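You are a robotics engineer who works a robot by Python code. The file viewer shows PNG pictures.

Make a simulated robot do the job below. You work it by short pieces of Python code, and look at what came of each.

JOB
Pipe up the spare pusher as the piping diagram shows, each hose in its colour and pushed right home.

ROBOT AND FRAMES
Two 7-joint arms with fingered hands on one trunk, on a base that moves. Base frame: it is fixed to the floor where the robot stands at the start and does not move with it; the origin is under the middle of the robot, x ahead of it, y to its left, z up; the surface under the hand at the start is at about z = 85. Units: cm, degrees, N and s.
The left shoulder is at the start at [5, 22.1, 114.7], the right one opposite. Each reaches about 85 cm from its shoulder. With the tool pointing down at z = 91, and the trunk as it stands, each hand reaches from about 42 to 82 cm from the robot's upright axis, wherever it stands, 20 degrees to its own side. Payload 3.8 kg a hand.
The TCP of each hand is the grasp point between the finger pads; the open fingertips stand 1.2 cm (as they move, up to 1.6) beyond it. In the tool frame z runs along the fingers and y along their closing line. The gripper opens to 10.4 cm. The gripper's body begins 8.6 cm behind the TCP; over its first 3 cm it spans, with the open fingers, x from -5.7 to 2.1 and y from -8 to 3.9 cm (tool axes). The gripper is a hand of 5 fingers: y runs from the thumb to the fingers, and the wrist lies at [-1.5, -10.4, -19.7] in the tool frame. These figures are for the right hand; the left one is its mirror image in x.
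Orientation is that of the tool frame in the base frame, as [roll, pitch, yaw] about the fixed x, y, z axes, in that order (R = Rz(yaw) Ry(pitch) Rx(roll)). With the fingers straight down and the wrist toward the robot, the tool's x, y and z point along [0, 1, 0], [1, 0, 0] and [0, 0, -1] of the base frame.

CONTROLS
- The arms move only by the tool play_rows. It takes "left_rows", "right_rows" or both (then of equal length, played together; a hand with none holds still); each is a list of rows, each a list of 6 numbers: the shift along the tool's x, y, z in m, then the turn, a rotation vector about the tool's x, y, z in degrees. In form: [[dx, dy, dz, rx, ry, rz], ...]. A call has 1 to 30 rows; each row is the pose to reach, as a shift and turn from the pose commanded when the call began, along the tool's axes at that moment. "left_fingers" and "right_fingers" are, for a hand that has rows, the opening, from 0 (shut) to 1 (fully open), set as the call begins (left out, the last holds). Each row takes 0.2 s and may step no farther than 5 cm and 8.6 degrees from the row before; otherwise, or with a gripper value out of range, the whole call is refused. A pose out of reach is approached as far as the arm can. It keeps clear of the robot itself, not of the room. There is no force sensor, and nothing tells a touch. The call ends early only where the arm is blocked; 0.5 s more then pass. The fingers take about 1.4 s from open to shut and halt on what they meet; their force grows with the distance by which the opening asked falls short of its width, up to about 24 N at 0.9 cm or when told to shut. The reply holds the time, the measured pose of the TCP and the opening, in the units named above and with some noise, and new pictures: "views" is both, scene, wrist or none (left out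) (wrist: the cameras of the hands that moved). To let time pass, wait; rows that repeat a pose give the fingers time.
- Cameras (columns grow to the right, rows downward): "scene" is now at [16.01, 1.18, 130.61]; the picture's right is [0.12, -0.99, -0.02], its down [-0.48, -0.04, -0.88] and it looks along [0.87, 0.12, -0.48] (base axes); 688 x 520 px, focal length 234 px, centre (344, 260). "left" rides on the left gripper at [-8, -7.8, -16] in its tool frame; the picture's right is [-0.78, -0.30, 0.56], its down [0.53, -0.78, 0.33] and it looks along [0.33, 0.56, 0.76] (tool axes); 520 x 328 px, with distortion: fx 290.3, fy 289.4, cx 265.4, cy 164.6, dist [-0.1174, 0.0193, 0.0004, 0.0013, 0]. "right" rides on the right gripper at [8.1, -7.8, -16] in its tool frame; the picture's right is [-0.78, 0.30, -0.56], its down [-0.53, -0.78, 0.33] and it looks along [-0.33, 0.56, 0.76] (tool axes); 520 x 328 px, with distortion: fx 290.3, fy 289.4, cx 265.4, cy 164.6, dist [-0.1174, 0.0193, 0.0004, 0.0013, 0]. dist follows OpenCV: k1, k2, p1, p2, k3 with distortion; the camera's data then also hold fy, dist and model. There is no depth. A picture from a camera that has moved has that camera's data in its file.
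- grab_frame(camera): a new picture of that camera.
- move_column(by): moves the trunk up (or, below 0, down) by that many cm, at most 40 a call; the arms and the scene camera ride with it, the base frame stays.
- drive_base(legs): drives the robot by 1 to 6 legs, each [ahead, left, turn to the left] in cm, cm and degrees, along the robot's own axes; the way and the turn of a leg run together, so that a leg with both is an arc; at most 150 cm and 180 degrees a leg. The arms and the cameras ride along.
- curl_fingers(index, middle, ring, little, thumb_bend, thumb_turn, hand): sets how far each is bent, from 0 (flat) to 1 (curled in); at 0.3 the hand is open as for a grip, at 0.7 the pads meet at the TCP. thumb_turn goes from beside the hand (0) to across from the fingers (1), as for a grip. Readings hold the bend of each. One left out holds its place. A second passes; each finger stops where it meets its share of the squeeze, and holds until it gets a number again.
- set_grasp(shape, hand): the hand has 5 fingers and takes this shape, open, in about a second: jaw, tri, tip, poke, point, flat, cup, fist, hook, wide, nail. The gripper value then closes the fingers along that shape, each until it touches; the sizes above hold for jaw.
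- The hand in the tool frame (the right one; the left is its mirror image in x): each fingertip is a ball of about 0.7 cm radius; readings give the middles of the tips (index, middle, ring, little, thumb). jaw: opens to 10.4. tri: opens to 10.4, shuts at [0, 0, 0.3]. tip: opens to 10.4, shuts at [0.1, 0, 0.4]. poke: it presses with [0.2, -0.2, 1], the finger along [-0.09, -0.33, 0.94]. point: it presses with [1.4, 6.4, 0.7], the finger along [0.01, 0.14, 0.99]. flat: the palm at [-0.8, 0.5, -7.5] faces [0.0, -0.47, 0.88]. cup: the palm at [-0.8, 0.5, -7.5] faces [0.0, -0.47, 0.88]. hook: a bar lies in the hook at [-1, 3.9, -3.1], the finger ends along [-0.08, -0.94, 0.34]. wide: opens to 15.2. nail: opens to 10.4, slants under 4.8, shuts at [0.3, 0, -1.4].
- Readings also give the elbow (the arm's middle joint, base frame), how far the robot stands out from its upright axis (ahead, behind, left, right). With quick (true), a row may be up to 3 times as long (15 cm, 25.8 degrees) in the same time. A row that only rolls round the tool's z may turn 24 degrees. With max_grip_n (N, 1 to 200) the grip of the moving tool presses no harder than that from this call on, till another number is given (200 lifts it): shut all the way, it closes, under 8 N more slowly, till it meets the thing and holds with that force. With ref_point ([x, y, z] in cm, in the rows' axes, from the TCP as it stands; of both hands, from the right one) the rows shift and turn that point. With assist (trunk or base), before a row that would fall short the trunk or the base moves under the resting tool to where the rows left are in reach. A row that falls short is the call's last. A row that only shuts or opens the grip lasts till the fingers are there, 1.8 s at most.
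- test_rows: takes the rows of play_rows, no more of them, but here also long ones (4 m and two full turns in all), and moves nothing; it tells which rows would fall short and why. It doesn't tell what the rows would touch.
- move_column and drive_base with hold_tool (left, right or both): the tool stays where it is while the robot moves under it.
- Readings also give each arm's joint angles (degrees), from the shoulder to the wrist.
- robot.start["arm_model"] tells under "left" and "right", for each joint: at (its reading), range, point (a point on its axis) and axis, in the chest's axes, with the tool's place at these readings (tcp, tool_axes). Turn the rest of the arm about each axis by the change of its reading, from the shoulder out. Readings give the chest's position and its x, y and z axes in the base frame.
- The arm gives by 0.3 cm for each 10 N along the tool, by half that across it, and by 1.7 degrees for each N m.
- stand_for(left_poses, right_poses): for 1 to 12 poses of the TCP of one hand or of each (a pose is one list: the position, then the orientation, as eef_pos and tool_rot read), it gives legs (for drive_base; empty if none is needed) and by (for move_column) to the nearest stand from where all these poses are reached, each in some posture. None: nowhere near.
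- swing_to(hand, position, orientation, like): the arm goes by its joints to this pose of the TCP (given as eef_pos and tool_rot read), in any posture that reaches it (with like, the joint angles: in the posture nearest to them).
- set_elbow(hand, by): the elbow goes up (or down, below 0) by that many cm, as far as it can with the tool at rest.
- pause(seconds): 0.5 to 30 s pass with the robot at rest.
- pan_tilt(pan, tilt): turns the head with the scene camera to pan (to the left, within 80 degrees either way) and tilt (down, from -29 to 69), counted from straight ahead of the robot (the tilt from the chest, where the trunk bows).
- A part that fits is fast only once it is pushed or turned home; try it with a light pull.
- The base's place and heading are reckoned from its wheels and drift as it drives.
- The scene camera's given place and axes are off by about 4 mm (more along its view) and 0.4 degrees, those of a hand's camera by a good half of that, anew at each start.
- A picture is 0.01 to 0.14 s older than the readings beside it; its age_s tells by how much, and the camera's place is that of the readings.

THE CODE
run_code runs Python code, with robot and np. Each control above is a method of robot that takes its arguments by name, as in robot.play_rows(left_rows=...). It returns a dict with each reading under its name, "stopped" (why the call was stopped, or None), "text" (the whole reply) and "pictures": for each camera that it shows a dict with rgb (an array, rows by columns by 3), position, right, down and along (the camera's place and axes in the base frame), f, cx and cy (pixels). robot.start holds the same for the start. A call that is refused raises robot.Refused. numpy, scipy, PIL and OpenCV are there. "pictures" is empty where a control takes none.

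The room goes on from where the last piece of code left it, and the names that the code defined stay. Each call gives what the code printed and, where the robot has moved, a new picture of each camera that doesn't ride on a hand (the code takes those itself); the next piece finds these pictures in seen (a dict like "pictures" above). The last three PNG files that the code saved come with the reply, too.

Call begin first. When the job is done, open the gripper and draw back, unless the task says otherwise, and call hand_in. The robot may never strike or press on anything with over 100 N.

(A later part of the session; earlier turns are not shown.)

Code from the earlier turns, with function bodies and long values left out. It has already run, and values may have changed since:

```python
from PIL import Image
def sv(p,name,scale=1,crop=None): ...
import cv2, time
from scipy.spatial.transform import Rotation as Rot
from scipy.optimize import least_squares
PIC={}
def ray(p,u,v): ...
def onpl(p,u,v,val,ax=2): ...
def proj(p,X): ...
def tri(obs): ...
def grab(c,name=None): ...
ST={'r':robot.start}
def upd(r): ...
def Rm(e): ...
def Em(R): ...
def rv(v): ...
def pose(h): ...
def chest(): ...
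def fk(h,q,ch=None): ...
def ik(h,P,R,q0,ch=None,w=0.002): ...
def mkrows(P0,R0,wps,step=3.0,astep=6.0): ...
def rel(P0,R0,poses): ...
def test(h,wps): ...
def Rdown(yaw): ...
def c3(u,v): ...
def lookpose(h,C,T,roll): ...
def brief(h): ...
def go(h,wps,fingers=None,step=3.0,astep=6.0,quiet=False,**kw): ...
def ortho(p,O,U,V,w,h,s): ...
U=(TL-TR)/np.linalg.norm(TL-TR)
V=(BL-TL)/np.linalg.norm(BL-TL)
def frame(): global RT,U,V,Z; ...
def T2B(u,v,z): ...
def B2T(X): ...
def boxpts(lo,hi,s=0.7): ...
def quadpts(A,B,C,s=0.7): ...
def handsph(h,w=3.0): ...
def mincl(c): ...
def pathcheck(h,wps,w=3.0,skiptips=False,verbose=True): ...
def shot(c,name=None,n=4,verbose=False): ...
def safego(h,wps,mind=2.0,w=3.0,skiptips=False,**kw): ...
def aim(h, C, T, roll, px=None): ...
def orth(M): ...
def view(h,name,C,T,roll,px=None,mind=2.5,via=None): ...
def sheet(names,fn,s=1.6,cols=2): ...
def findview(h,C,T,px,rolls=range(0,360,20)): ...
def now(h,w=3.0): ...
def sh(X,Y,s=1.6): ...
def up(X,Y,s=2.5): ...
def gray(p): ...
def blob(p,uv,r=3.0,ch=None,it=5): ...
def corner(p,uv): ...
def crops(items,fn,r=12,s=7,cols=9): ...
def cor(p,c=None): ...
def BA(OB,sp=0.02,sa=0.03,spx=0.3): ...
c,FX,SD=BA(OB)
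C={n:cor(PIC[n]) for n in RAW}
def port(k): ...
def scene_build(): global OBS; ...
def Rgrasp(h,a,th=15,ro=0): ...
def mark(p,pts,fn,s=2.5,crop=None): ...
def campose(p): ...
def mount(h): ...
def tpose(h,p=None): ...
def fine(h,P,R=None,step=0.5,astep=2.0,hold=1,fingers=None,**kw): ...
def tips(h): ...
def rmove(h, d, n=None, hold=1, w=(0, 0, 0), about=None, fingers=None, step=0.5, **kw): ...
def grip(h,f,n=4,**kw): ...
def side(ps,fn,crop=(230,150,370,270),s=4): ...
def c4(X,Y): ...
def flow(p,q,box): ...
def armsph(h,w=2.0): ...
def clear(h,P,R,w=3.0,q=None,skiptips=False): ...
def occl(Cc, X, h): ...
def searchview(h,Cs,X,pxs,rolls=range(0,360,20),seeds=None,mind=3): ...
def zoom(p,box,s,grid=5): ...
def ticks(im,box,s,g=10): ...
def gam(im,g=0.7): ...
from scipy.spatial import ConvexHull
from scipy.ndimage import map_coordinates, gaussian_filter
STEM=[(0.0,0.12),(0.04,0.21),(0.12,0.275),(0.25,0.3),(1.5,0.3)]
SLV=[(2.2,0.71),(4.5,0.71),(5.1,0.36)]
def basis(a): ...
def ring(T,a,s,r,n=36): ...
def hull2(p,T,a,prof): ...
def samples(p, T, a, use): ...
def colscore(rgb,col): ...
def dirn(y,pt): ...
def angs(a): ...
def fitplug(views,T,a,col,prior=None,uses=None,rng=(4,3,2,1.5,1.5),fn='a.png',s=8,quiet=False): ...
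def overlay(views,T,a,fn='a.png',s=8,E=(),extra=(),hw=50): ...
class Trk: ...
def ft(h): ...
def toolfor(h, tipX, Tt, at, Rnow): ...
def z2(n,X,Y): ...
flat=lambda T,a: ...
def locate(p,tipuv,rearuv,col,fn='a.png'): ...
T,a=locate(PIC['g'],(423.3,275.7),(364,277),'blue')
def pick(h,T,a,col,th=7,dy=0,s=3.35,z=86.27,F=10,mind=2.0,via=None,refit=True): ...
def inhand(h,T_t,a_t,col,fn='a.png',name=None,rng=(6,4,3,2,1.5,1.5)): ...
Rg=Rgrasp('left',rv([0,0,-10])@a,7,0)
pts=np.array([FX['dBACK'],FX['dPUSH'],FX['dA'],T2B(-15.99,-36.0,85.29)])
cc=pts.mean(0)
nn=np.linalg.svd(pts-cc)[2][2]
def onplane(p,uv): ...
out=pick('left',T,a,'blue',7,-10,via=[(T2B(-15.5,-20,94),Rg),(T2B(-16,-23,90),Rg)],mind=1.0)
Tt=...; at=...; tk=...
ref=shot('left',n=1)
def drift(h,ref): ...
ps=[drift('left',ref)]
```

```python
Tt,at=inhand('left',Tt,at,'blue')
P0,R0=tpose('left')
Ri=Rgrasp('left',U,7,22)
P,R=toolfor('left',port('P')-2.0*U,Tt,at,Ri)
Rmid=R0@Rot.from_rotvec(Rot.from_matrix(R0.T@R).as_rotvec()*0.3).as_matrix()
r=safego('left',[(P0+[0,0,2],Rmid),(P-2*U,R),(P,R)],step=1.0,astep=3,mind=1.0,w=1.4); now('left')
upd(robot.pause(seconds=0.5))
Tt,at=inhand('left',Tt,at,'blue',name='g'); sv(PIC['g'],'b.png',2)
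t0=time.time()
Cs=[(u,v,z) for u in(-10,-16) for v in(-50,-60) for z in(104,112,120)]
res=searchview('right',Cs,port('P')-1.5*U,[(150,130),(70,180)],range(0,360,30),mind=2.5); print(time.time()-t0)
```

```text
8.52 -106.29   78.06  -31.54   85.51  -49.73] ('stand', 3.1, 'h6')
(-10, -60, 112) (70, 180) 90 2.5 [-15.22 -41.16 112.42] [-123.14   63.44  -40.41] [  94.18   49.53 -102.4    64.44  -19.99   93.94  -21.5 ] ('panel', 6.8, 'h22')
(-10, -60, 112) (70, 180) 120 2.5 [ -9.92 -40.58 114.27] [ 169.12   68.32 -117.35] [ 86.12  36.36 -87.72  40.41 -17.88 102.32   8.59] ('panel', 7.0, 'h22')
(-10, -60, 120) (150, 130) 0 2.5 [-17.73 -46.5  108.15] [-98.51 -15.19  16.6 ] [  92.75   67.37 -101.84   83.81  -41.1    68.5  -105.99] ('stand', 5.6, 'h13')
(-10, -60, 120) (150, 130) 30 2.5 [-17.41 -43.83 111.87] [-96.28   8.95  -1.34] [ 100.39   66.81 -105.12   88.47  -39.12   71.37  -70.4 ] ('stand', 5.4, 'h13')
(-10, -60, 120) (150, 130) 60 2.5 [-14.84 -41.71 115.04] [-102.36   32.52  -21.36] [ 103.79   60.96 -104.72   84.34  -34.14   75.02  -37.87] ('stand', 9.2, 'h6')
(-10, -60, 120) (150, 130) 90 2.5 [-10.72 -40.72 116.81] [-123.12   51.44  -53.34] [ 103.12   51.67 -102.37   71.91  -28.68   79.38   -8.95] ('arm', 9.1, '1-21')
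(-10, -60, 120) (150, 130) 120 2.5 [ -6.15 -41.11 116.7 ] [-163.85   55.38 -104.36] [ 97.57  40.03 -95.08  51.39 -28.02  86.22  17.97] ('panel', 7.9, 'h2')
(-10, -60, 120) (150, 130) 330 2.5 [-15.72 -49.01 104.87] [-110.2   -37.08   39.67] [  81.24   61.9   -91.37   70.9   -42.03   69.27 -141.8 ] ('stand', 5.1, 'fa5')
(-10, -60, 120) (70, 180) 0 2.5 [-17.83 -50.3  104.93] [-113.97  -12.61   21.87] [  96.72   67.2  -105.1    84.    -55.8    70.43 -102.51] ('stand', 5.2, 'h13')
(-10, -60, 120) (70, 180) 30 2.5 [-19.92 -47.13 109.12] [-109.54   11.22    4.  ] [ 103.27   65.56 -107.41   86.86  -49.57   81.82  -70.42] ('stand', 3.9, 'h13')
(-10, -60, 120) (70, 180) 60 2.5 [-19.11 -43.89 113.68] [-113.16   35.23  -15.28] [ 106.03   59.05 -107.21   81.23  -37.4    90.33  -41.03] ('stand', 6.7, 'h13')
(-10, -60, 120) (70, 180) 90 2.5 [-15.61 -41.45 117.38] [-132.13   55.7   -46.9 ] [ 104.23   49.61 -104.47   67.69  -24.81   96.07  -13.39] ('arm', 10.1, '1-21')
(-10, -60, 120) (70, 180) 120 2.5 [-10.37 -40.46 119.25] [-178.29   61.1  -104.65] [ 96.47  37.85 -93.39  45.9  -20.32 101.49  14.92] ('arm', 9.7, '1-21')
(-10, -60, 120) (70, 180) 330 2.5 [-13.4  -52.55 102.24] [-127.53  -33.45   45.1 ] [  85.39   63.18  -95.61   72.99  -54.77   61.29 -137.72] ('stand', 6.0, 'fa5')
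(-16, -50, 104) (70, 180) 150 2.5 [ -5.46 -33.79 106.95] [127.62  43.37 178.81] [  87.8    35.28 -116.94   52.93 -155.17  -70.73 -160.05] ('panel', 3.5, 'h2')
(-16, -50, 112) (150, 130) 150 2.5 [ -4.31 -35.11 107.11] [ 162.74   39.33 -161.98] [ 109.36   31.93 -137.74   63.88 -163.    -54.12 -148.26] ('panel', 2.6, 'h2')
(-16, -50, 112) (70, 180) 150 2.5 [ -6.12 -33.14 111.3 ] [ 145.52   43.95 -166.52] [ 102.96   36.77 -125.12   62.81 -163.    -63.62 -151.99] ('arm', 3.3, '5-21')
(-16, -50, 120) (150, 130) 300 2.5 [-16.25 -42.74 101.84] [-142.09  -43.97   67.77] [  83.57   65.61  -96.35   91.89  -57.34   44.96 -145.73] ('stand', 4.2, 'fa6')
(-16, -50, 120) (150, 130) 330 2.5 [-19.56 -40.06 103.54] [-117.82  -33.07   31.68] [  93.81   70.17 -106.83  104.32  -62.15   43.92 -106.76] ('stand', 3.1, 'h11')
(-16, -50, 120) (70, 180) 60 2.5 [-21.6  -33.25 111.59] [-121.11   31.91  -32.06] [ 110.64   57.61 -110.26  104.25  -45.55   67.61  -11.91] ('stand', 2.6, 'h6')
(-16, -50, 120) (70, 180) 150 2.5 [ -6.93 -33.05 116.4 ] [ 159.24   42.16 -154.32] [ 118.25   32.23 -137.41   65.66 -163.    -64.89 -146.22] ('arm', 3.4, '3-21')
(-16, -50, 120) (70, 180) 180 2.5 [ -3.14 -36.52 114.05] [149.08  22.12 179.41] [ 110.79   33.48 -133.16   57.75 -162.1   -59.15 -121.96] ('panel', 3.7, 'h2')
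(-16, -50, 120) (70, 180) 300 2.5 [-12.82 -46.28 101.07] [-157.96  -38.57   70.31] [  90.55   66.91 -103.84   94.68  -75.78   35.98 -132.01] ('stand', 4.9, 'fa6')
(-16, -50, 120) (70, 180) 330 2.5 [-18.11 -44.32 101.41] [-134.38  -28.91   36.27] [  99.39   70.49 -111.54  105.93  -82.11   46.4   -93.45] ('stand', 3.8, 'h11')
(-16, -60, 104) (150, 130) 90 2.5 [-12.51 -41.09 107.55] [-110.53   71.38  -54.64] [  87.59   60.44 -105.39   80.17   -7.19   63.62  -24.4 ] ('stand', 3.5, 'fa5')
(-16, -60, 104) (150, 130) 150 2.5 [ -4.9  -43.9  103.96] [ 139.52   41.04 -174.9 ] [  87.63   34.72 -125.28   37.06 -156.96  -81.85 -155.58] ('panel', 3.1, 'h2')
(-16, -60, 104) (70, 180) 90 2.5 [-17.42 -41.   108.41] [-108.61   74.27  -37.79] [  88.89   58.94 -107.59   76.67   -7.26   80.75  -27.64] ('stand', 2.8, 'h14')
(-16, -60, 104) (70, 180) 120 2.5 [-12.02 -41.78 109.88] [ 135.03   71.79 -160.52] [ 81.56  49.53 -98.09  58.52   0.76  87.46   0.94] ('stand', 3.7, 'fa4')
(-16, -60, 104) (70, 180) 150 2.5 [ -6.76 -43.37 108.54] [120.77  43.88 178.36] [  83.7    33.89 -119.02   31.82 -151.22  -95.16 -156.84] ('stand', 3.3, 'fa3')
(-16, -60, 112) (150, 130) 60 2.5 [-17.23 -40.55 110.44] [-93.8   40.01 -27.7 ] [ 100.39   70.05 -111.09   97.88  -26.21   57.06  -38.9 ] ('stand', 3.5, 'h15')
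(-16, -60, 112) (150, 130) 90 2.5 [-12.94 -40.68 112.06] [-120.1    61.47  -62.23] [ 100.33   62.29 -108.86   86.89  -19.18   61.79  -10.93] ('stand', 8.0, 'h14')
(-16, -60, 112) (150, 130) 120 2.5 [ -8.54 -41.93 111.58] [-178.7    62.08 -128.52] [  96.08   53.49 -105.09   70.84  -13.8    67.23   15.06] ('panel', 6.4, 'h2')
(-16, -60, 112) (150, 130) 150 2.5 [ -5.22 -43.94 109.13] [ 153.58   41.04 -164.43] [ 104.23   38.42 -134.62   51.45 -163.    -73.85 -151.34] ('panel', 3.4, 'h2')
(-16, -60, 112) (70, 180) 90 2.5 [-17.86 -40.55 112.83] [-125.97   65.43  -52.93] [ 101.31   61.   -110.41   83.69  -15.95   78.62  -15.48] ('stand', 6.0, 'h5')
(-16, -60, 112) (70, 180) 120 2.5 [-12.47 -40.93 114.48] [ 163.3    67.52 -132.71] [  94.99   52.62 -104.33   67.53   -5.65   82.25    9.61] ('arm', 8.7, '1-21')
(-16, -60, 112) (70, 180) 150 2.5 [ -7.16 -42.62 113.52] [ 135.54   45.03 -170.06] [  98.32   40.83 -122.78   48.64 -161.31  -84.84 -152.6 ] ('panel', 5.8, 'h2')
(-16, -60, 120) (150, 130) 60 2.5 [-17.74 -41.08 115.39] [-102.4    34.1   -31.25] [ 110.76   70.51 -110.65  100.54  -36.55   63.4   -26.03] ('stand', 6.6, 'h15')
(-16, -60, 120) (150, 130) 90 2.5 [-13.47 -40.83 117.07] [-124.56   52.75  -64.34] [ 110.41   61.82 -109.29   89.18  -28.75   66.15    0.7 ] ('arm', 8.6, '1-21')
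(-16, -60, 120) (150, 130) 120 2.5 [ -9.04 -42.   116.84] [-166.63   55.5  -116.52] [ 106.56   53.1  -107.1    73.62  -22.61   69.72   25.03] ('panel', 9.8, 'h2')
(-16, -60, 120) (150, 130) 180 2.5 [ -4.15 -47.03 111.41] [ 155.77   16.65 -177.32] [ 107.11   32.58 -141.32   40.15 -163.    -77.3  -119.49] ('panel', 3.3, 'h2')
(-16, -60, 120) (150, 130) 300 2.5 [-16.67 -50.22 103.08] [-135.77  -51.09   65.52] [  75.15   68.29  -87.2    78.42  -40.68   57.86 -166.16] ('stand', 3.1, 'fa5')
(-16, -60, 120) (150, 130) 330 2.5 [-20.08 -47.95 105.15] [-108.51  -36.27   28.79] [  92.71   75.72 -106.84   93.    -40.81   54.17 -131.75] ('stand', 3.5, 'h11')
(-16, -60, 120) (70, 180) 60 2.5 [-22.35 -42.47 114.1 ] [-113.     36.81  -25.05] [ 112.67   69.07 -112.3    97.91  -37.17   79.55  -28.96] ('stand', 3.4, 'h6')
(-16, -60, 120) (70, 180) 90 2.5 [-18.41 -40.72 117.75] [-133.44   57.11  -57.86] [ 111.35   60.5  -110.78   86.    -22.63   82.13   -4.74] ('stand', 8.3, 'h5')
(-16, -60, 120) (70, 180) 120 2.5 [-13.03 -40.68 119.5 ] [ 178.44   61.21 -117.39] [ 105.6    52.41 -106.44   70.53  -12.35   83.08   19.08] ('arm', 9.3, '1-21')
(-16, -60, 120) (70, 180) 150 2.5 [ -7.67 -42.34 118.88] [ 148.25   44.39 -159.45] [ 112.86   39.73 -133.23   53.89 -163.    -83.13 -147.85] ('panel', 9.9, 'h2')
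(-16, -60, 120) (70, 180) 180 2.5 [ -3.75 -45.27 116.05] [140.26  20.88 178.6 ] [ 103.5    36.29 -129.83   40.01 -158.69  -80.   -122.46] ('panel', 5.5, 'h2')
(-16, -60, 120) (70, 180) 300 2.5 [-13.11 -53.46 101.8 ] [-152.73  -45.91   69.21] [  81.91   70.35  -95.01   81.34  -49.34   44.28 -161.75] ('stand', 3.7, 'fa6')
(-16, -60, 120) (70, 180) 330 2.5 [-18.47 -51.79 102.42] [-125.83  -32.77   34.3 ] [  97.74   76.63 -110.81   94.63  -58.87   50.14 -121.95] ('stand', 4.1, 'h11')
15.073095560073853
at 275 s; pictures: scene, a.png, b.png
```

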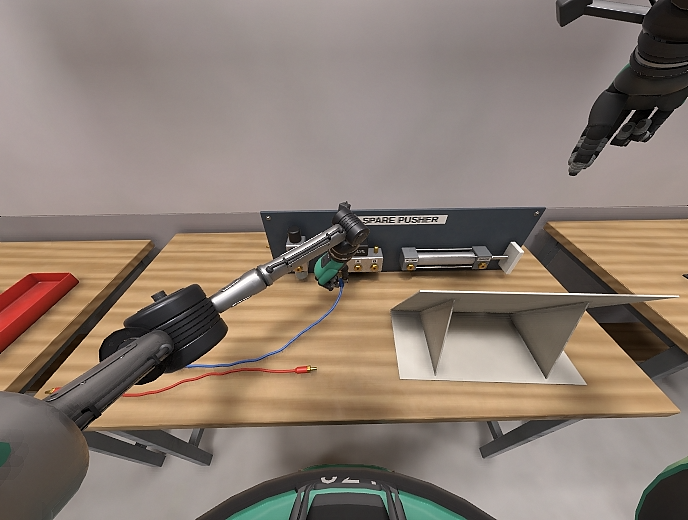

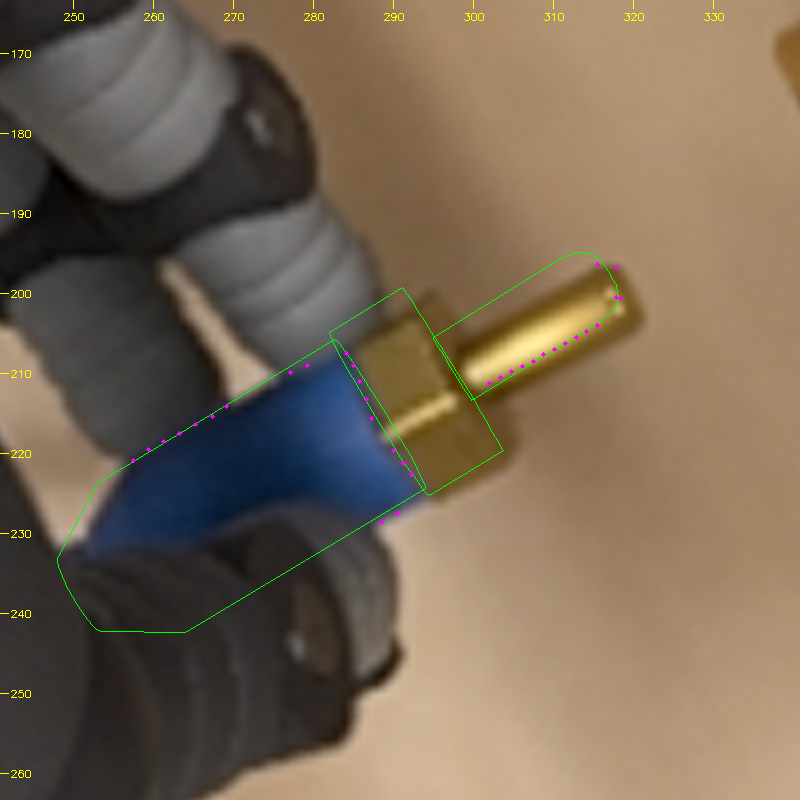

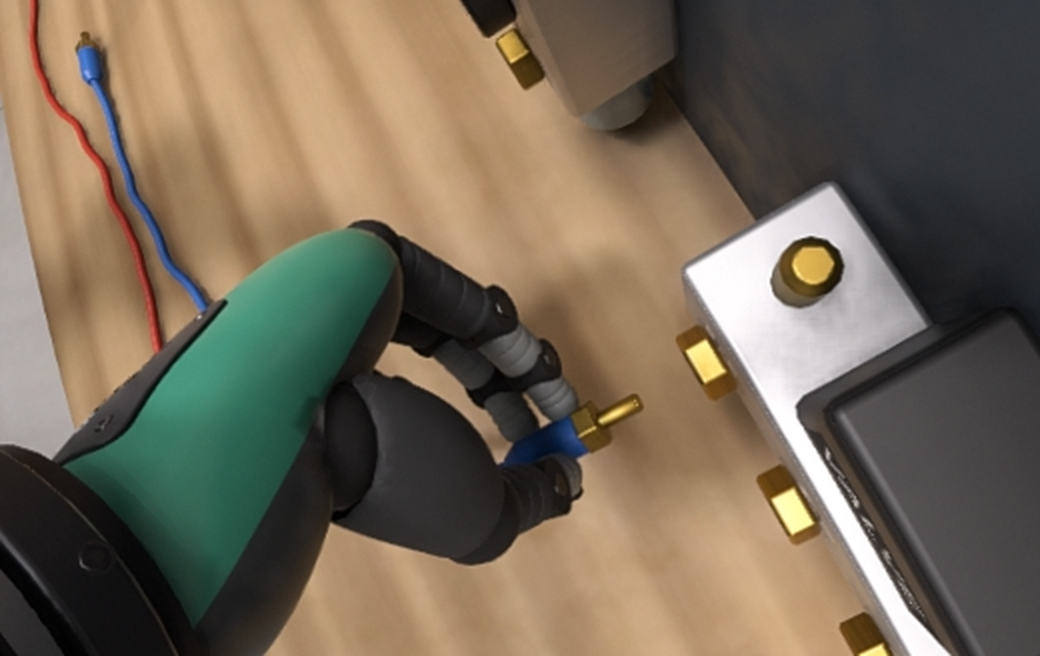

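```python
for x in sorted(res,key=lambda x:-x[-1][1]):
    if x[0][1]==-50 or x[0][2]<=112:
        if x[-1][1]>5: print(x[0],x[1],x[2],x[4],x[6],x[-1])
brief('left'); now('left')
```

```text
(-16, -60, 112) (70, 180) 120 [-12.47 -40.93 114.48] [  94.99   52.62 -104.33   67.53   -5.65   82.25    9.61] ('arm', 8.7, '1-21')
(-16, -60, 112) (150, 130) 90 [-12.94 -40.68 112.06] [ 100.33   62.29 -108.86   86.89  -19.18   61.79  -10.93] ('stand', 8.0, 'h14')
(-10, -60, 112) (150, 130) 90 [-10.33 -40.45 111.83] [  93.16   51.59 -100.5    68.82  -21.63   76.76  -17.43] ('panel', 7.1, 'h22')
(-10, -60, 112) (70, 180) 120 [ -9.92 -40.58 114.27] [ 86.12  36.36 -87.72  40.41 -17.88 102.32   8.59] ('panel', 7.0, 'h22')
(-10, -60, 112) (70, 180) 90 [-15.22 -41.16 112.42] [  94.18   49.53 -102.4    64.44  -19.99   93.94  -21.5 ] ('panel', 6.8, 'h22')
(-16, -60, 112) (150, 130) 120 [ -8.54 -41.93 111.58] [  96.08   53.49 -105.09   70.84  -13.8    67.23   15.06] ('panel', 6.4, 'h2')
(-10, -50, 120) (150, 130) 330 [-15.4  -41.45 103.26] [  84.66   58.49  -94.46   82.91  -55.38   59.11 -126.91] ('stand', 6.0, 'fa5')
(-16, -60, 112) (70, 180) 90 [-17.86 -40.55 112.83] [ 101.31   61.   -110.41   83.69  -15.95   78.62  -15.48] ('stand', 6.0, 'h5')
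(-10, -60, 112) (150, 130) 60 [-14.52 -41.07 110.04] [  93.35   60.25 -103.55   81.12  -26.12   70.92  -47.53] ('stand', 5.9, 'h16')
(-16, -60, 112) (70, 180) 150 [ -7.16 -42.62 113.52] [  98.32   40.83 -122.78   48.64 -161.31  -84.84 -152.6 ] ('panel', 5.8, 'h2')
(-10, -50, 120) (70, 180) 330 [-13.01 -45.33 101.25] [  90.04   59.28 -100.1    84.93  -70.49   54.55 -119.28] ('cyl', 5.6, 'h3')
(-10, -50, 120) (150, 130) 0 [-17.49 -38.49 106.08] [  93.51   61.45 -101.73   93.7   -55.24   59.4   -89.85] ('stand', 5.1, 'h13')
left pos [74.73, -19.88, 92.8] rot [-158.2, 9.1, -172.4] w 0.81 q [59.8, 8.1, -63.2, 69.7, 36.1, -103.3, 143.2] elb [46.01, -0.29, 112.87] t 274.7
  now [-11.26 -21.7   92.8 ] {'panel': (3.5, 'h22'), 'reg': (5.9, 'h5'), 'valve': (4.4, 'h0'), 'cyl': (17.0, 'h7'), 'stand': (12.3, 'h21'), 'table': (5.5, 'h1'), 'wall': (25.6, 'h22'), 'arm': (30.1, '21-22')}
at 275 s; pictures: none, as the robot has not moved
```

```python
P,R=aim('right',T2B(-11,-58,112),port('P')-1.5*U,85,(150,130))
P0,R0=pose('right')
r=safego('right',[(P+[-3,-6,12],R)],mind=4); now('right')
if r: r=safego('right',[(P,R)],mind=4,step=1.5); now('right')
upd(robot.pause(seconds=0.5))
pr=shot('right','gr',1); pl=shot('left','gl',1); sv(pr,'b.png',2)
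def pair(ps,X,fn='a.png',hw=(45,25),S=800):
    W=[]
    for p,h in zip(ps,hw):
        c=np.round(proj(cor(p),X)); b=(c[0]-h,c[1]-h,c[0]+h,c[1]+h); s=S/(2*h); print('box',b,'scale',s)
        W.append(ticks(gam(zoom(p,b,s),0.75),b,s,5 if h<30 else 10))
    Image.fromarray(np.concatenate(W,1)).save(fn)
pair([pl,pr],port('P')-2.5*U,hw=(50,25))
```

```text
path: worst clearance ('stand', 13.7, 'h5', 18) ik err 0.01 q end [ 111.57   63.5  -105.3    81.52  -21.76   80.85   -9.73]
right pos [73.32, -42.57, 123.11] rot [-112.8, 56.1, -45.8] w 3.11 q [114.5, 63.2, -109.3, 81.8, -20.2, 80.2, -10.5] elb [41.23, -71.42, 132.08] t 280.2
  now [-15.14 -44.1  123.11] {'panel': (17.6, 'h22'), 'reg': (37.3, 'h0'), 'valve': (26.0, 'h0'), 'cyl': (23.3, 'h22'), 'stand': (13.6, 'h5'), 'table': (34.8, 'h3'), 'wall': (34.4, 'h22'), 'arm': (13.6, '1-21')}
path: worst clearance ('arm', 7.1, '1-21', 4) ik err 0.0 q end [ 100.31   53.06 -110.98   77.22  -18.02   68.52  -22.11]
right pos [76.44, -36.81, 111.19] rot [-112.0, 55.8, -44.6] w 3.11 q [98.8, 53.3, -108.6, 76.8, -19.5, 69.3, -21.7] elb [45.72, -68.08, 128.45] t 282.7
  now [-11.41 -38.71 111.19] {'panel': (7.9, 'h22'), 'reg': (27.2, 'h1'), 'valve': (12.8, 'h0'), 'cyl': (13.9, 'h22'), 'stand': (9.3, 'h14'), 'table': (22.9, 'h3'), 'wall': (30.5, 'h22'), 'arm': (7.3, '1-21')}
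box (np.float64(262.0), np.float64(152.0), np.float64(362.0), np.float64(252.0)) scale 8.0
box (np.float64(135.0), np.float64(101.0), np.float64(185.0), np.float64(151.0)) scale 16.0
at 283 s; pictures: scene, b.png, a.png
```

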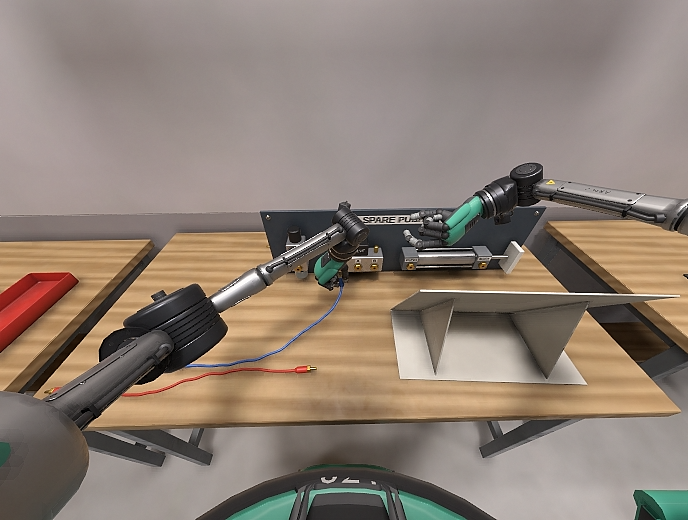

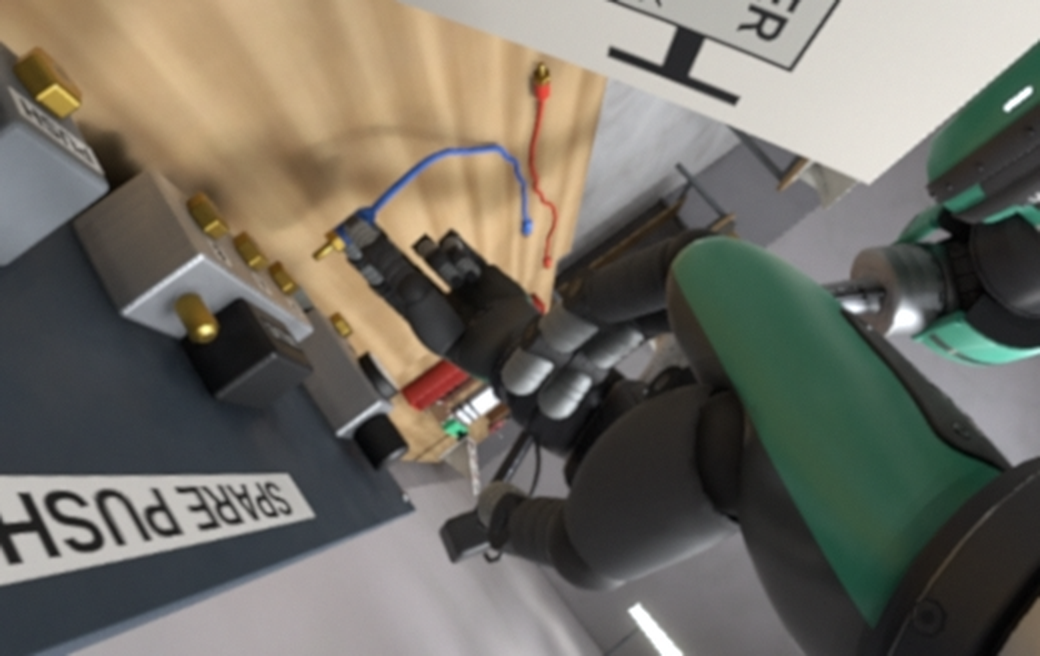

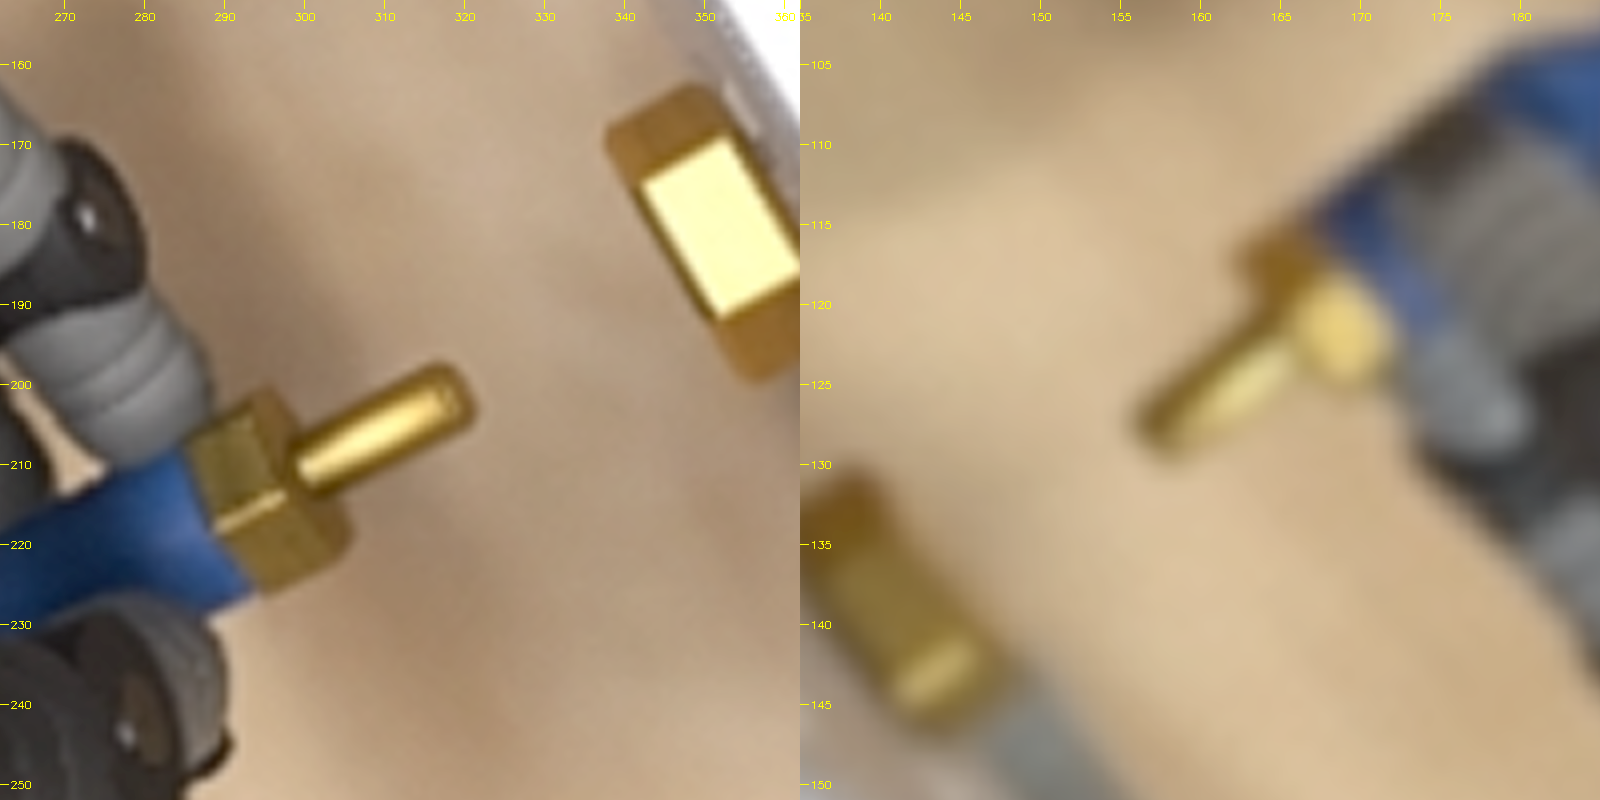

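```python
HEXR,HEXL=1.12,0.8
def hexpts(k,R=None,L=None):
    R=R or HEXR; L=L or HEXL; t=np.radians(np.arange(6)*60); F=port(k)+R*(np.cos(t)[:,None]*V+np.sin(t)[:,None]*Z)
    return np.r_[F,F+L*U]
def edgeB(im,uv,n2,R_,mode='b',col=None):
    t=np.arange(-R_-2,R_+2.01,0.125); pts=uv+t[:,None]*n2
    if pts.min()<0 or pts[:,0].max()>im.shape[1]-1 or pts[:,1].max()>im.shape[0]-1: return None
    pr=np.stack([map_coordinates(im[...,c],[pts[:,1],pts[:,0]],order=1) for c in range(3)],-1)
    g=np.zeros(len(t)); D=pr[8:]-pr[:-8]
    if mode=='b': g[4:-4]=np.clip(D[:,2],0,None)
    else:
        cs=colscore(pr,col); sg=np.zeros(len(t)); sg[12:-12]=cs[:-24]-cs[24:]
        g[4:-4]=np.linalg.norm(D,axis=1); g*=sg>0.02
    g[np.abs(t)>R_]=0; g=g*np.exp(-0.5*(t/(1.5*R_))**2); i=g.argmax()
    if g[i]<4 or abs(t[i])>R_-0.2: return None
    ins=pr[max(0,i-12)]; sat=(ins.max()-ins.min())/(ins.max()+5)
    if sat<0.42: return None
    w=np.clip(g-0.7*g[i],0,None)*(np.abs(t-t[i])<1.2); return uv+(w*t).sum()/w.sum()*n2
def sm(p): return gaussian_filter(np.asarray(p['rgb']).astype(float),(0.5,0.5,0))
def fitports(p,ks,rng=(3,2,1.5,1.2),verbose=True,R=None,L=None):
    im=sm(p); d=np.zeros(2)
    for R_ in rng:
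        A=[];b=[];E=[]
        for k in ks:
            uv=proj(p,hexpts(k,R,L)); H=uv[ConvexHull(uv).vertices]; c=H.mean(0)
            for i in range(len(H)):
                e=H[(i+1)%len(H)]-H[i]; l=np.linalg.norm(e)
                if l<3: continue
                n=np.array([e[1],-e[0]])/l; n=n if n@(H[i]-c)>0 else -n
                for s in np.arange(1.2,l-1.1,1.0):
                    x=H[i]+e*s/l; y=edgeB(im,x+d,n,R_)
                    if y is not None: A.append(np.r_[n,1]); b.append((y-x)@n); E.append(y)
        A=np.array(A); b=np.array(b)
        so=least_squares(lambda x:np.r_[A@x-b,x[2]*1.0],np.r_[d,0],loss='cauchy',f_scale=0.3); d=so.x[:2]
    if verbose: print('port offset px',d,'grow',round(so.x[2],2),'n',len(b),'mad',np.median(np.abs(so.fun)).round(2))
    q=dict(p); q['cx']=p['cx']+d[0]; q['cy']=p['cy']+d[1]; q['hexE']=E; q['ks']=ks
    return q
def fitplug(views,T,a,col,prior=None,uses=None,rng=(4,3,2,1.5,1.5),fn='a.png',s=8,quiet=False):
    x=np.r_[T,angs(a)]; uses=uses or [('stem','sleeve')]*len(views); ims=[sm(p) for p in views]
    for R_ in rng:
        T,a=x[:3],dirn(*x[3:]); E=[]
        for vi,(p,im) in enumerate(zip(views,ims)):
            e1,e2=basis(a)
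            for s_,c1,c2,kind,n2 in samples(p,T,a,uses[vi]):
                y=edgeB(im,proj(p,T-a*s_+c1*e1+c2*e2),n2,R_,kind,col)
                if y is not None: E.append((vi,s_,c1,c2,y,n2))
        def f(x):
            T,a=x[:3],dirn(*x[3:]); e1,e2=basis(a); r=[]
            for vi,p in enumerate(views):
                Ei=[e for e in E if e[0]==vi]
                if not Ei: continue
                X=np.array([T-a*e[1]+e[2]*e1+e[3]*e2 for e in Ei]); uv=np.atleast_2d(proj(p,X))
                r.append(((uv-np.array([e[4] for e in Ei]))*np.array([e[5] for e in Ei])).sum(1)/(0.25*R_))
            r=np.concatenate(r); r=np.sign(r)*np.sqrt(2*np.log1p(r*r/2))
            return np.r_[r,prior(T,a)] if prior else r
        so=least_squares(f,x,x_scale=[.1,.1,.1,2,2]); x=so.x
    T,a=x[:3],dirn(*x[3:])
    try: sd=np.sqrt(np.diag(np.linalg.inv(so.jac.T@so.jac)))*2
    except: sd=None
    if not quiet: print('plug tip',B2T(T),'yaw,pitch',x[3:],'n',[sum(e[0]==i for e in E) for i in range(len(views))],'sd',sd)
    if fn: overlay(views,T,a,fn,s,E)
    return T,a
def overlay(views,T,a,fn='a.png',s=7,E=(),extra=(),hw=57):
    W=[]
    for vi,p in enumerate(views):
        c=proj(p,T-1.3*a); sc=np.linalg.norm(T-p['position'])/p['f']; k=min(1.0,0.072/sc); h=hw*k; S=800/(2*h)
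        b=(c[0]-h,c[1]-h,c[0]+h,c[1]+h); im=cv2.resize(gam(zoom(p,b,S),0.75),(800,800)); ticks(im,b,S)
        P=lambda uv:np.round((np.asarray(uv)-b[:2])*S).astype(np.int32)
        for prof in(STEM,SLV,[(1.5,.78),(2.2,.78)]): cv2.polylines(im,[P(hull2(p,T,a,prof))],True,(0,255,0),1)
        for e in E:
            if e[0]==vi: cv2.circle(im,tuple(map(int,P(e[4]))),2,(255,0,255),-1)
        for k_ in p.get('ks',()):
            uv=proj(p,hexpts(k_)); cv2.polylines(im,[P(uv[ConvexHull(uv).vertices]),P(uv[:6])],True,(0,255,255),1)
            cv2.line(im,tuple(map(int,P(proj(p,port(k_))))),tuple(map(int,P(proj(p,port(k_)-7*U)))),(255,0,0),1)
        for y in p.get('hexE',()): cv2.circle(im,tuple(map(int,P(y))),2,(0,0,255),-1)
        W.append(im)
    n=2 if len(W)>1 else 1
    while len(W)%n: W.append(np.zeros_like(W[0]))
    Image.fromarray(np.concatenate([np.concatenate(W[i:i+n],1) for i in range(0,len(W),n)])).save(fn)
for n in('L1','L2','L3'): fitports(C[n],['A','B'])
ql=fitports(cor(pl),['P']); qr=fitports(cor(pr),['P','A'])
T,res_=tri([(ql,319.9,199.6),(qr,156.75,128.7)]); print(B2T(T),res_)
T,a=fitplug([ql,qr],T,U,'blue',rng=(3,2,1.5,1.5))
```

```text
port offset px [-1.21  0.28] grow 0.38 n 89 mad 0.13
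port offset px [ 0.03 -1.79] grow 0.33 n 101 mad 0.15
port offset px [-1.34  0.29] grow 0.34 n 82 mad 0.18
port offset px [0.6  0.89] grow 0.67 n 34 mad 0.09
port offset px [-0.91  0.16] grow 0.28 n 71 mad 0.15
[ -7.91 -21.99  92.59] [0.07 0.07]
plug tip [ -7.85 -22.06  92.61] yaw,pitch [-1.55  4.6 ] n [45, 21] sd [0.02 0.01 0.06 0.47 4.25]
at 283 s; pictures: a.png
```

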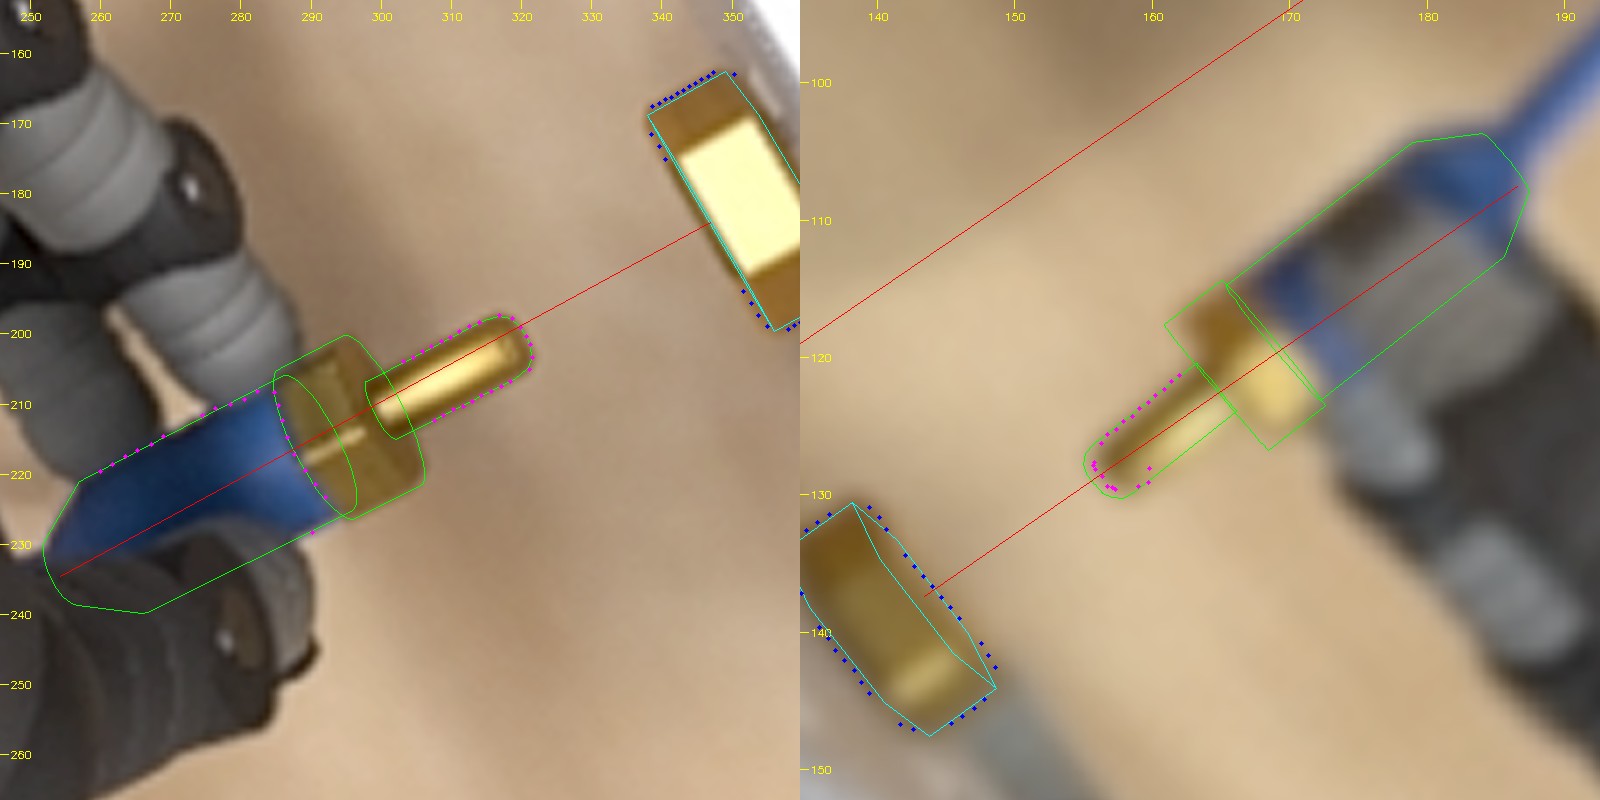

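```python
HEXR=1.15
def measure(h,k,col,T,a,ks=None,rng=(3,2,1.5,1.5),uses=None,rear=None,fn='a.png'):
    o='left' if h=='right' else 'right'
    ph=shot(h,'gh',1); po=shot(o,'go',1)
    qh=fitports(cor(ph),[k]); qo=fitports(cor(po),ks or [k])
    prior=None
    if rear is not None: prior=lambda T,a:(proj(qo,T-5.1*a)-rear)/0.15
    T,a=fitplug([qh,qo],T,a,col,prior,uses,rng=rng,fn=fn)
    d=RT.T@(T-port(k)); print('==> tip rel port (u,v,z)',d,'yaw,pitch',np.round(angs(a),1))
    return T,a,qh,qo
def correct(h,k,T,a,gap,ang=1.0,step=0.3,**kw):
    w=np.cross(a,U); n=np.linalg.norm(w); w=w/max(n,1e-9)*np.degrees(np.arcsin(n))*ang
    d=port(k)-gap*U-T
    rmove(h,d,w=w,about=T,step=step,hold=2,**kw)
    return T+d,rv(w)@a
def cambox(h):
    P,R=tpose(h); t,M=mount(h); c=P+R@t; M=R@M
    return np.array([c+M@np.array([i*2.1,j*2.1,-k*2.3]) for i in(-1,1) for j in(-1,1) for k in(0,1)])
a=dirn(-1.5,5.2)
T,a=correct('left','P',T,a,0.6,0.85)
T,a,qh,qo=measure('left','P','blue',T,a,['P','A'])
print(B2T(cambox('left')))
mark(qo,list(cambox('left'))+[T2B(0,v,108.9) for v in range(-40,1,4)],'b.png',5,(120,200,300,320))
```

```text
rmove left asked [1.39 0.02 0.15] got [1.47 0.13 0.37] rot [-0.14  4.28  1.16] at [ -9.72 -21.55  93.28] w 0.82
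port offset px [-0.05 -0.18] grow 0.51 n 47 mad 0.15
port offset px [0.33 0.59] grow 0.19 n 73 mad 0.16
plug tip [ -6.46 -21.94  92.58] yaw,pitch [-1.02 11.67] n [41, 30] sd [0.02 0.02 0.05 0.46 1.96]
==> tip rel port (u,v,z) [-0.58  0.02  0.08] yaw,pitch [-1.  11.7]
[[ -3.88 -19.72 112.5 ]
 [ -3.27 -20.23 114.66]
 [ -5.96 -23.36 112.24]
 [ -5.35 -23.87 114.4 ]
 [ -0.41 -21.6  111.08]
 [  0.21 -22.1  113.24]
 [ -2.48 -25.24 110.82]
 [ -1.87 -25.75 112.97]]
at 285 s; pictures: scene, a.png, b.png
```

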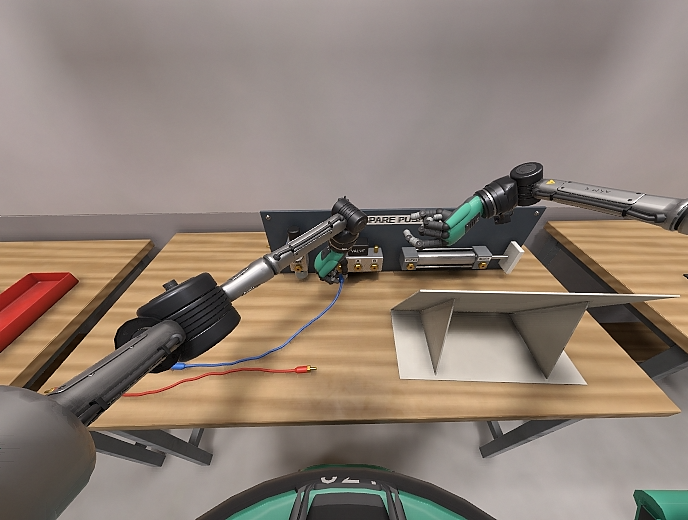

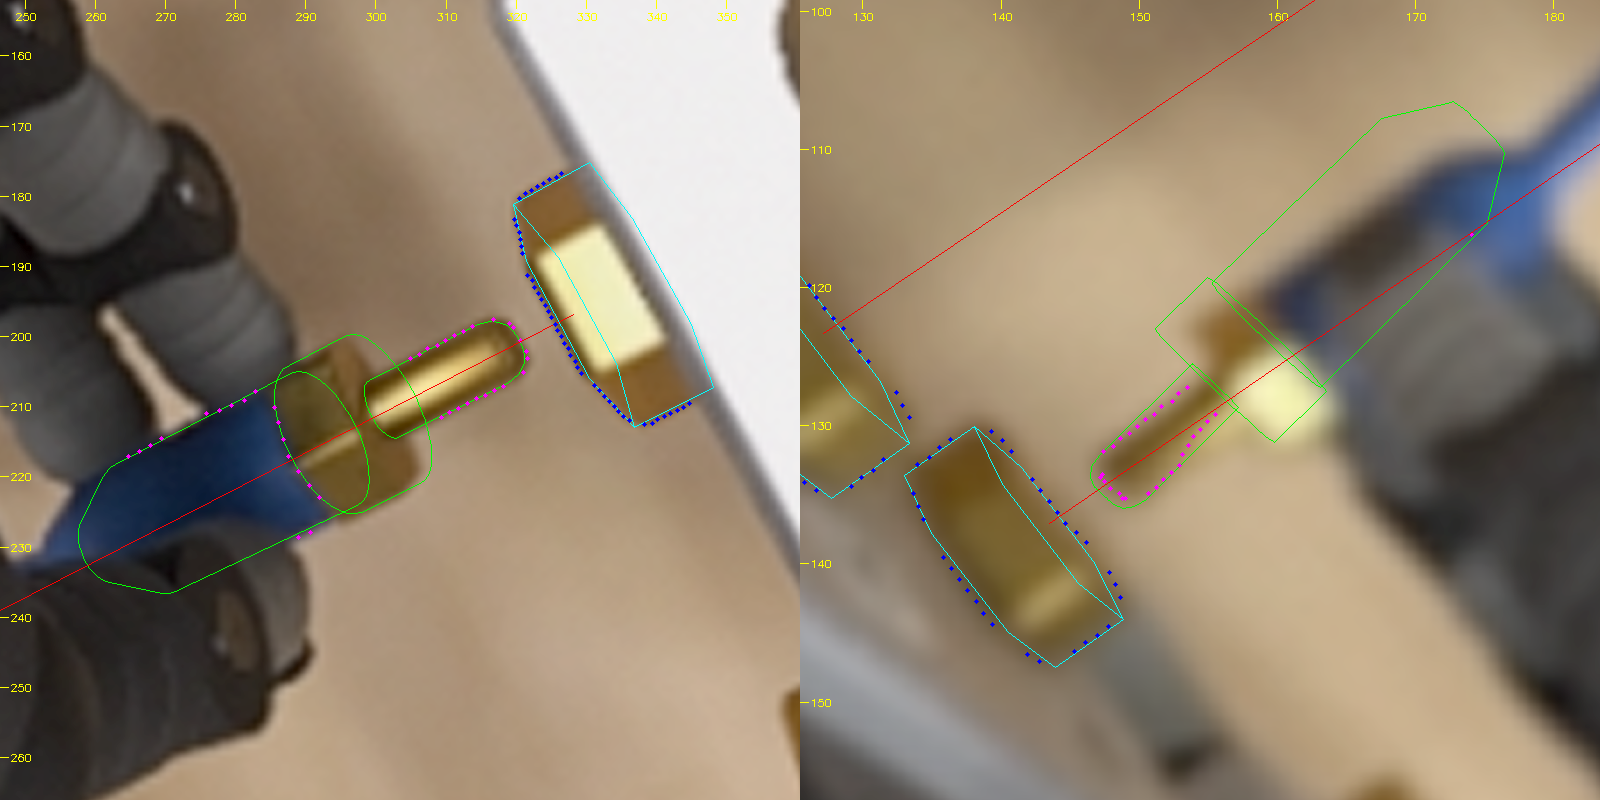

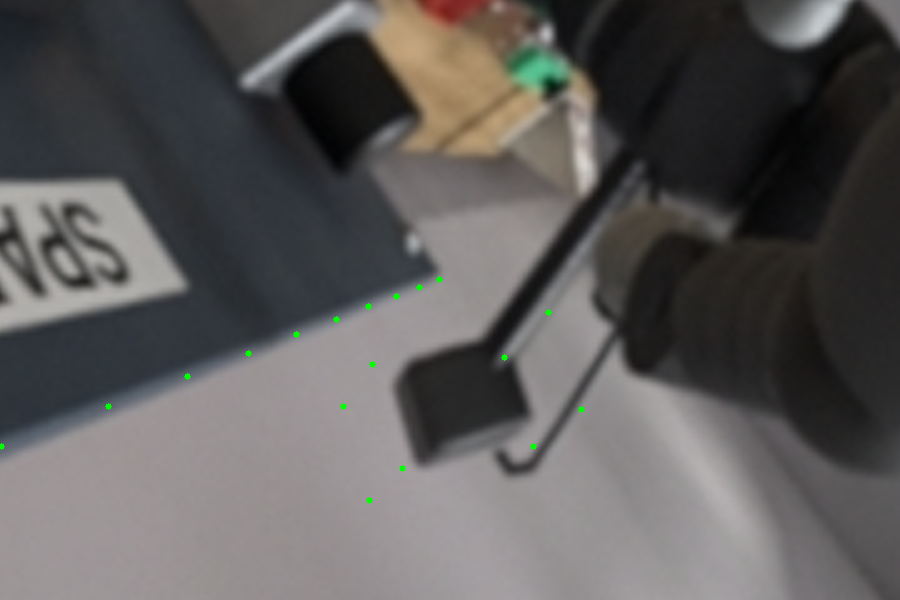

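```python
def strip(pairs,X,fn='a.png',hw=(45,22),S=400):
    rows=[]
    for j,h in enumerate(hw):
        W=[]
        for ps in pairs:
            p=ps[j]; c=proj(cor(p),X); b=(c[0]-h,c[1]-h,c[0]+h,c[1]+h); W.append(cv2.resize(gam(zoom(p,b,S/(2*h)),0.75),(S,S)))
        rows.append(np.concatenate(W,1))
    Image.fromarray(np.concatenate(rows)).save(fn)
def both(h): o='left' if h=='right' else 'right'; return shot(h,n=1),shot(o,n=1)
seq=[]
for d in(0.5,0.3,0.4,0.4):
    rmove('left',d*U,step=0.15,hold=1); seq.append(both('left')); print(np.array(ST['r']['left_fingertips'])[[0,1,4]].tolist())
strip(seq,port('P')-1.5*U)
```

```text
rmove left asked [ 0.5 -0.   0. ] got [ 0.4  -0.05 -0.36] rot [-0.15  0.06  0.13] at [ -9.32 -21.6   92.91] w 0.82
[[-0.79, 0.87, 0.34], [0.82, 1.02, 0.37], [0.04, -1.43, 0.31]]
rmove left asked [0.3 0.  0. ] got [0.18 0.03 0.07] rot [0.08 0.05 0.03] at [ -9.14 -21.57  92.98] w 0.82
[[-0.77, 0.9, 0.29], [0.82, 1.02, 0.37], [0.04, -1.43, 0.31]]
rmove left asked [ 0.4 -0.   0. ] got [ 0.42  0.01 -0.09] rot [ 0.06 -0.05 -0.01] at [ -8.72 -21.56  92.89] w 0.82
[[-0.77, 0.9, 0.29], [0.82, 1.02, 0.37], [0.18, -1.31, 0.3]]
rmove left asked [ 0.4 -0.   0. ] got [0.31 0.04 0.14] rot [ 0.    0.06 -0.1 ] at [ -8.41 -21.52  93.03] w 0.82
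[[-0.77, 0.9, 0.29], [0.92, 1.07, 0.46], [0.18, -1.31, 0.3]]
at 288 s; pictures: scene, a.png
```

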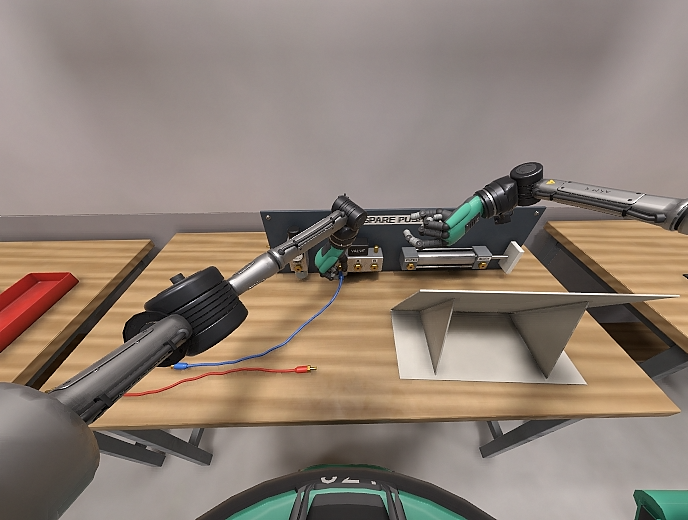

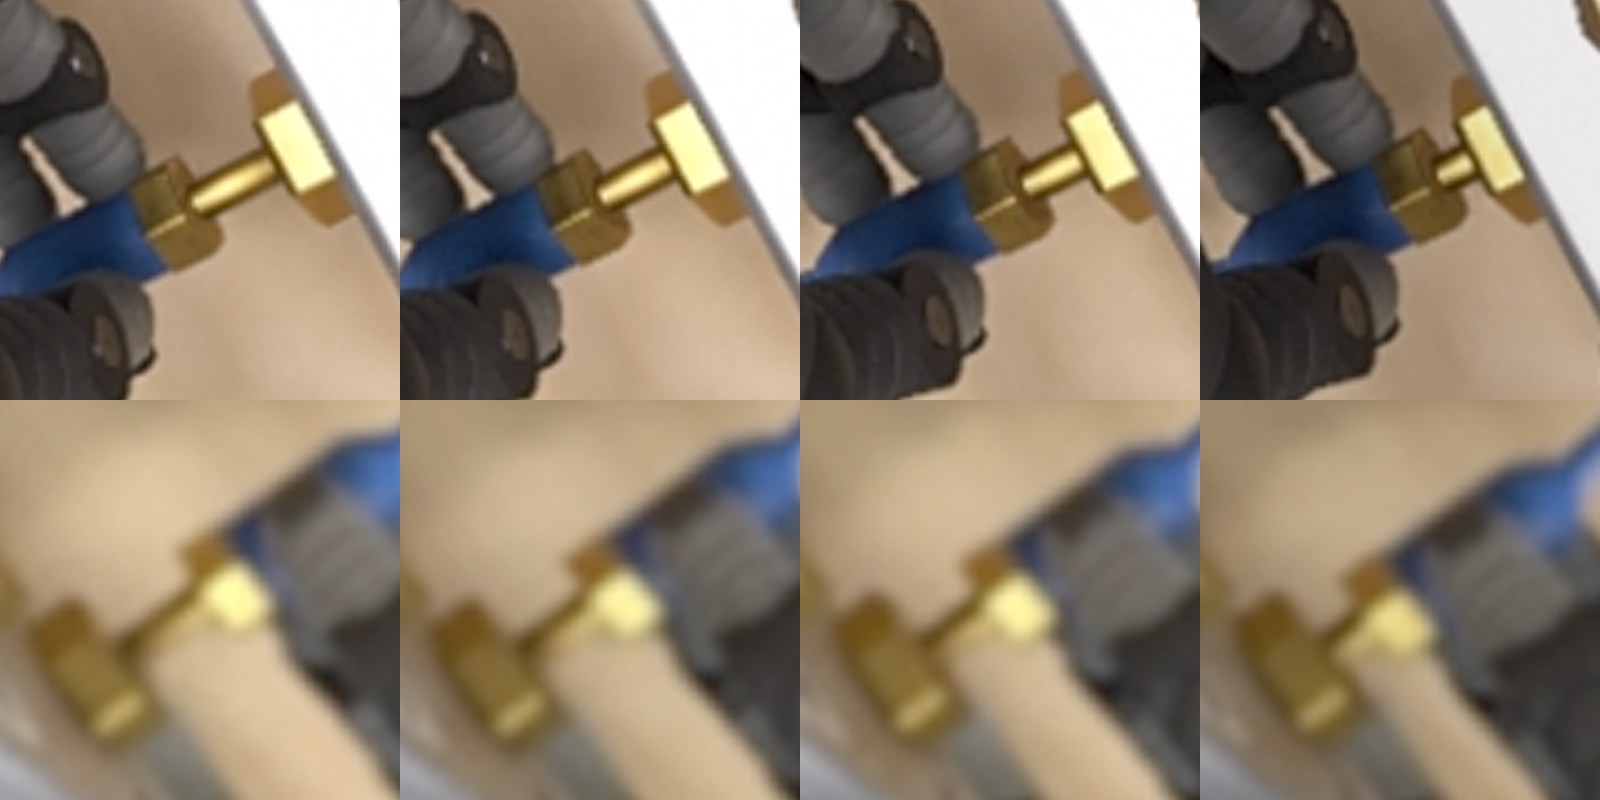

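```python
seq=[]
for d in(0.3,0.3,0.3,0.3):
    rmove('left',d*U,step=0.15,hold=1); seq.append(both('left')); print(np.array(ST['r']['left_fingertips'])[[0,1,4]].tolist())
strip(seq,port('P')-1.5*U)
```

```text
rmove left asked [0.3 0.  0. ] got [ 0.05 -0.11  0.04] rot [0.04 0.26 0.13] at [ -8.36 -21.63  93.06] w 0.82
[[-0.77, 0.9, 0.29], [0.9, 1.01, 0.43], [0.18, -1.31, 0.3]]
rmove left asked [0.3 0.  0. ] got [0.33 0.02 0.03] rot [ 0.08  0.04 -0.03] at [ -8.03 -21.61  93.09] w 0.82
[[-0.77, 0.9, 0.29], [0.9, 1.01, 0.43], [0.13, -1.42, 0.28]]
rmove left asked [0.3 0.  0. ] got [0.29 0.09 0.04] rot [-0.06 -0.05 -0.07] at [ -7.74 -21.52  93.13] w 0.86
[[-0.77, 0.9, 0.29], [0.9, 1.01, 0.43], [0.23, -1.39, 0.31]]
rmove left asked [0.3 0.  0. ] got [ 0.57 -0.01  0.34] rot [-0.12 -0.37  0.1 ] at [ -7.17 -21.53  93.48] w 0.92
[[-0.77, 0.49, 0.19], [0.92, 0.77, 0.25], [-0.07, -1.1, 0.28]]
at 292 s; pictures: scene, a.png
```

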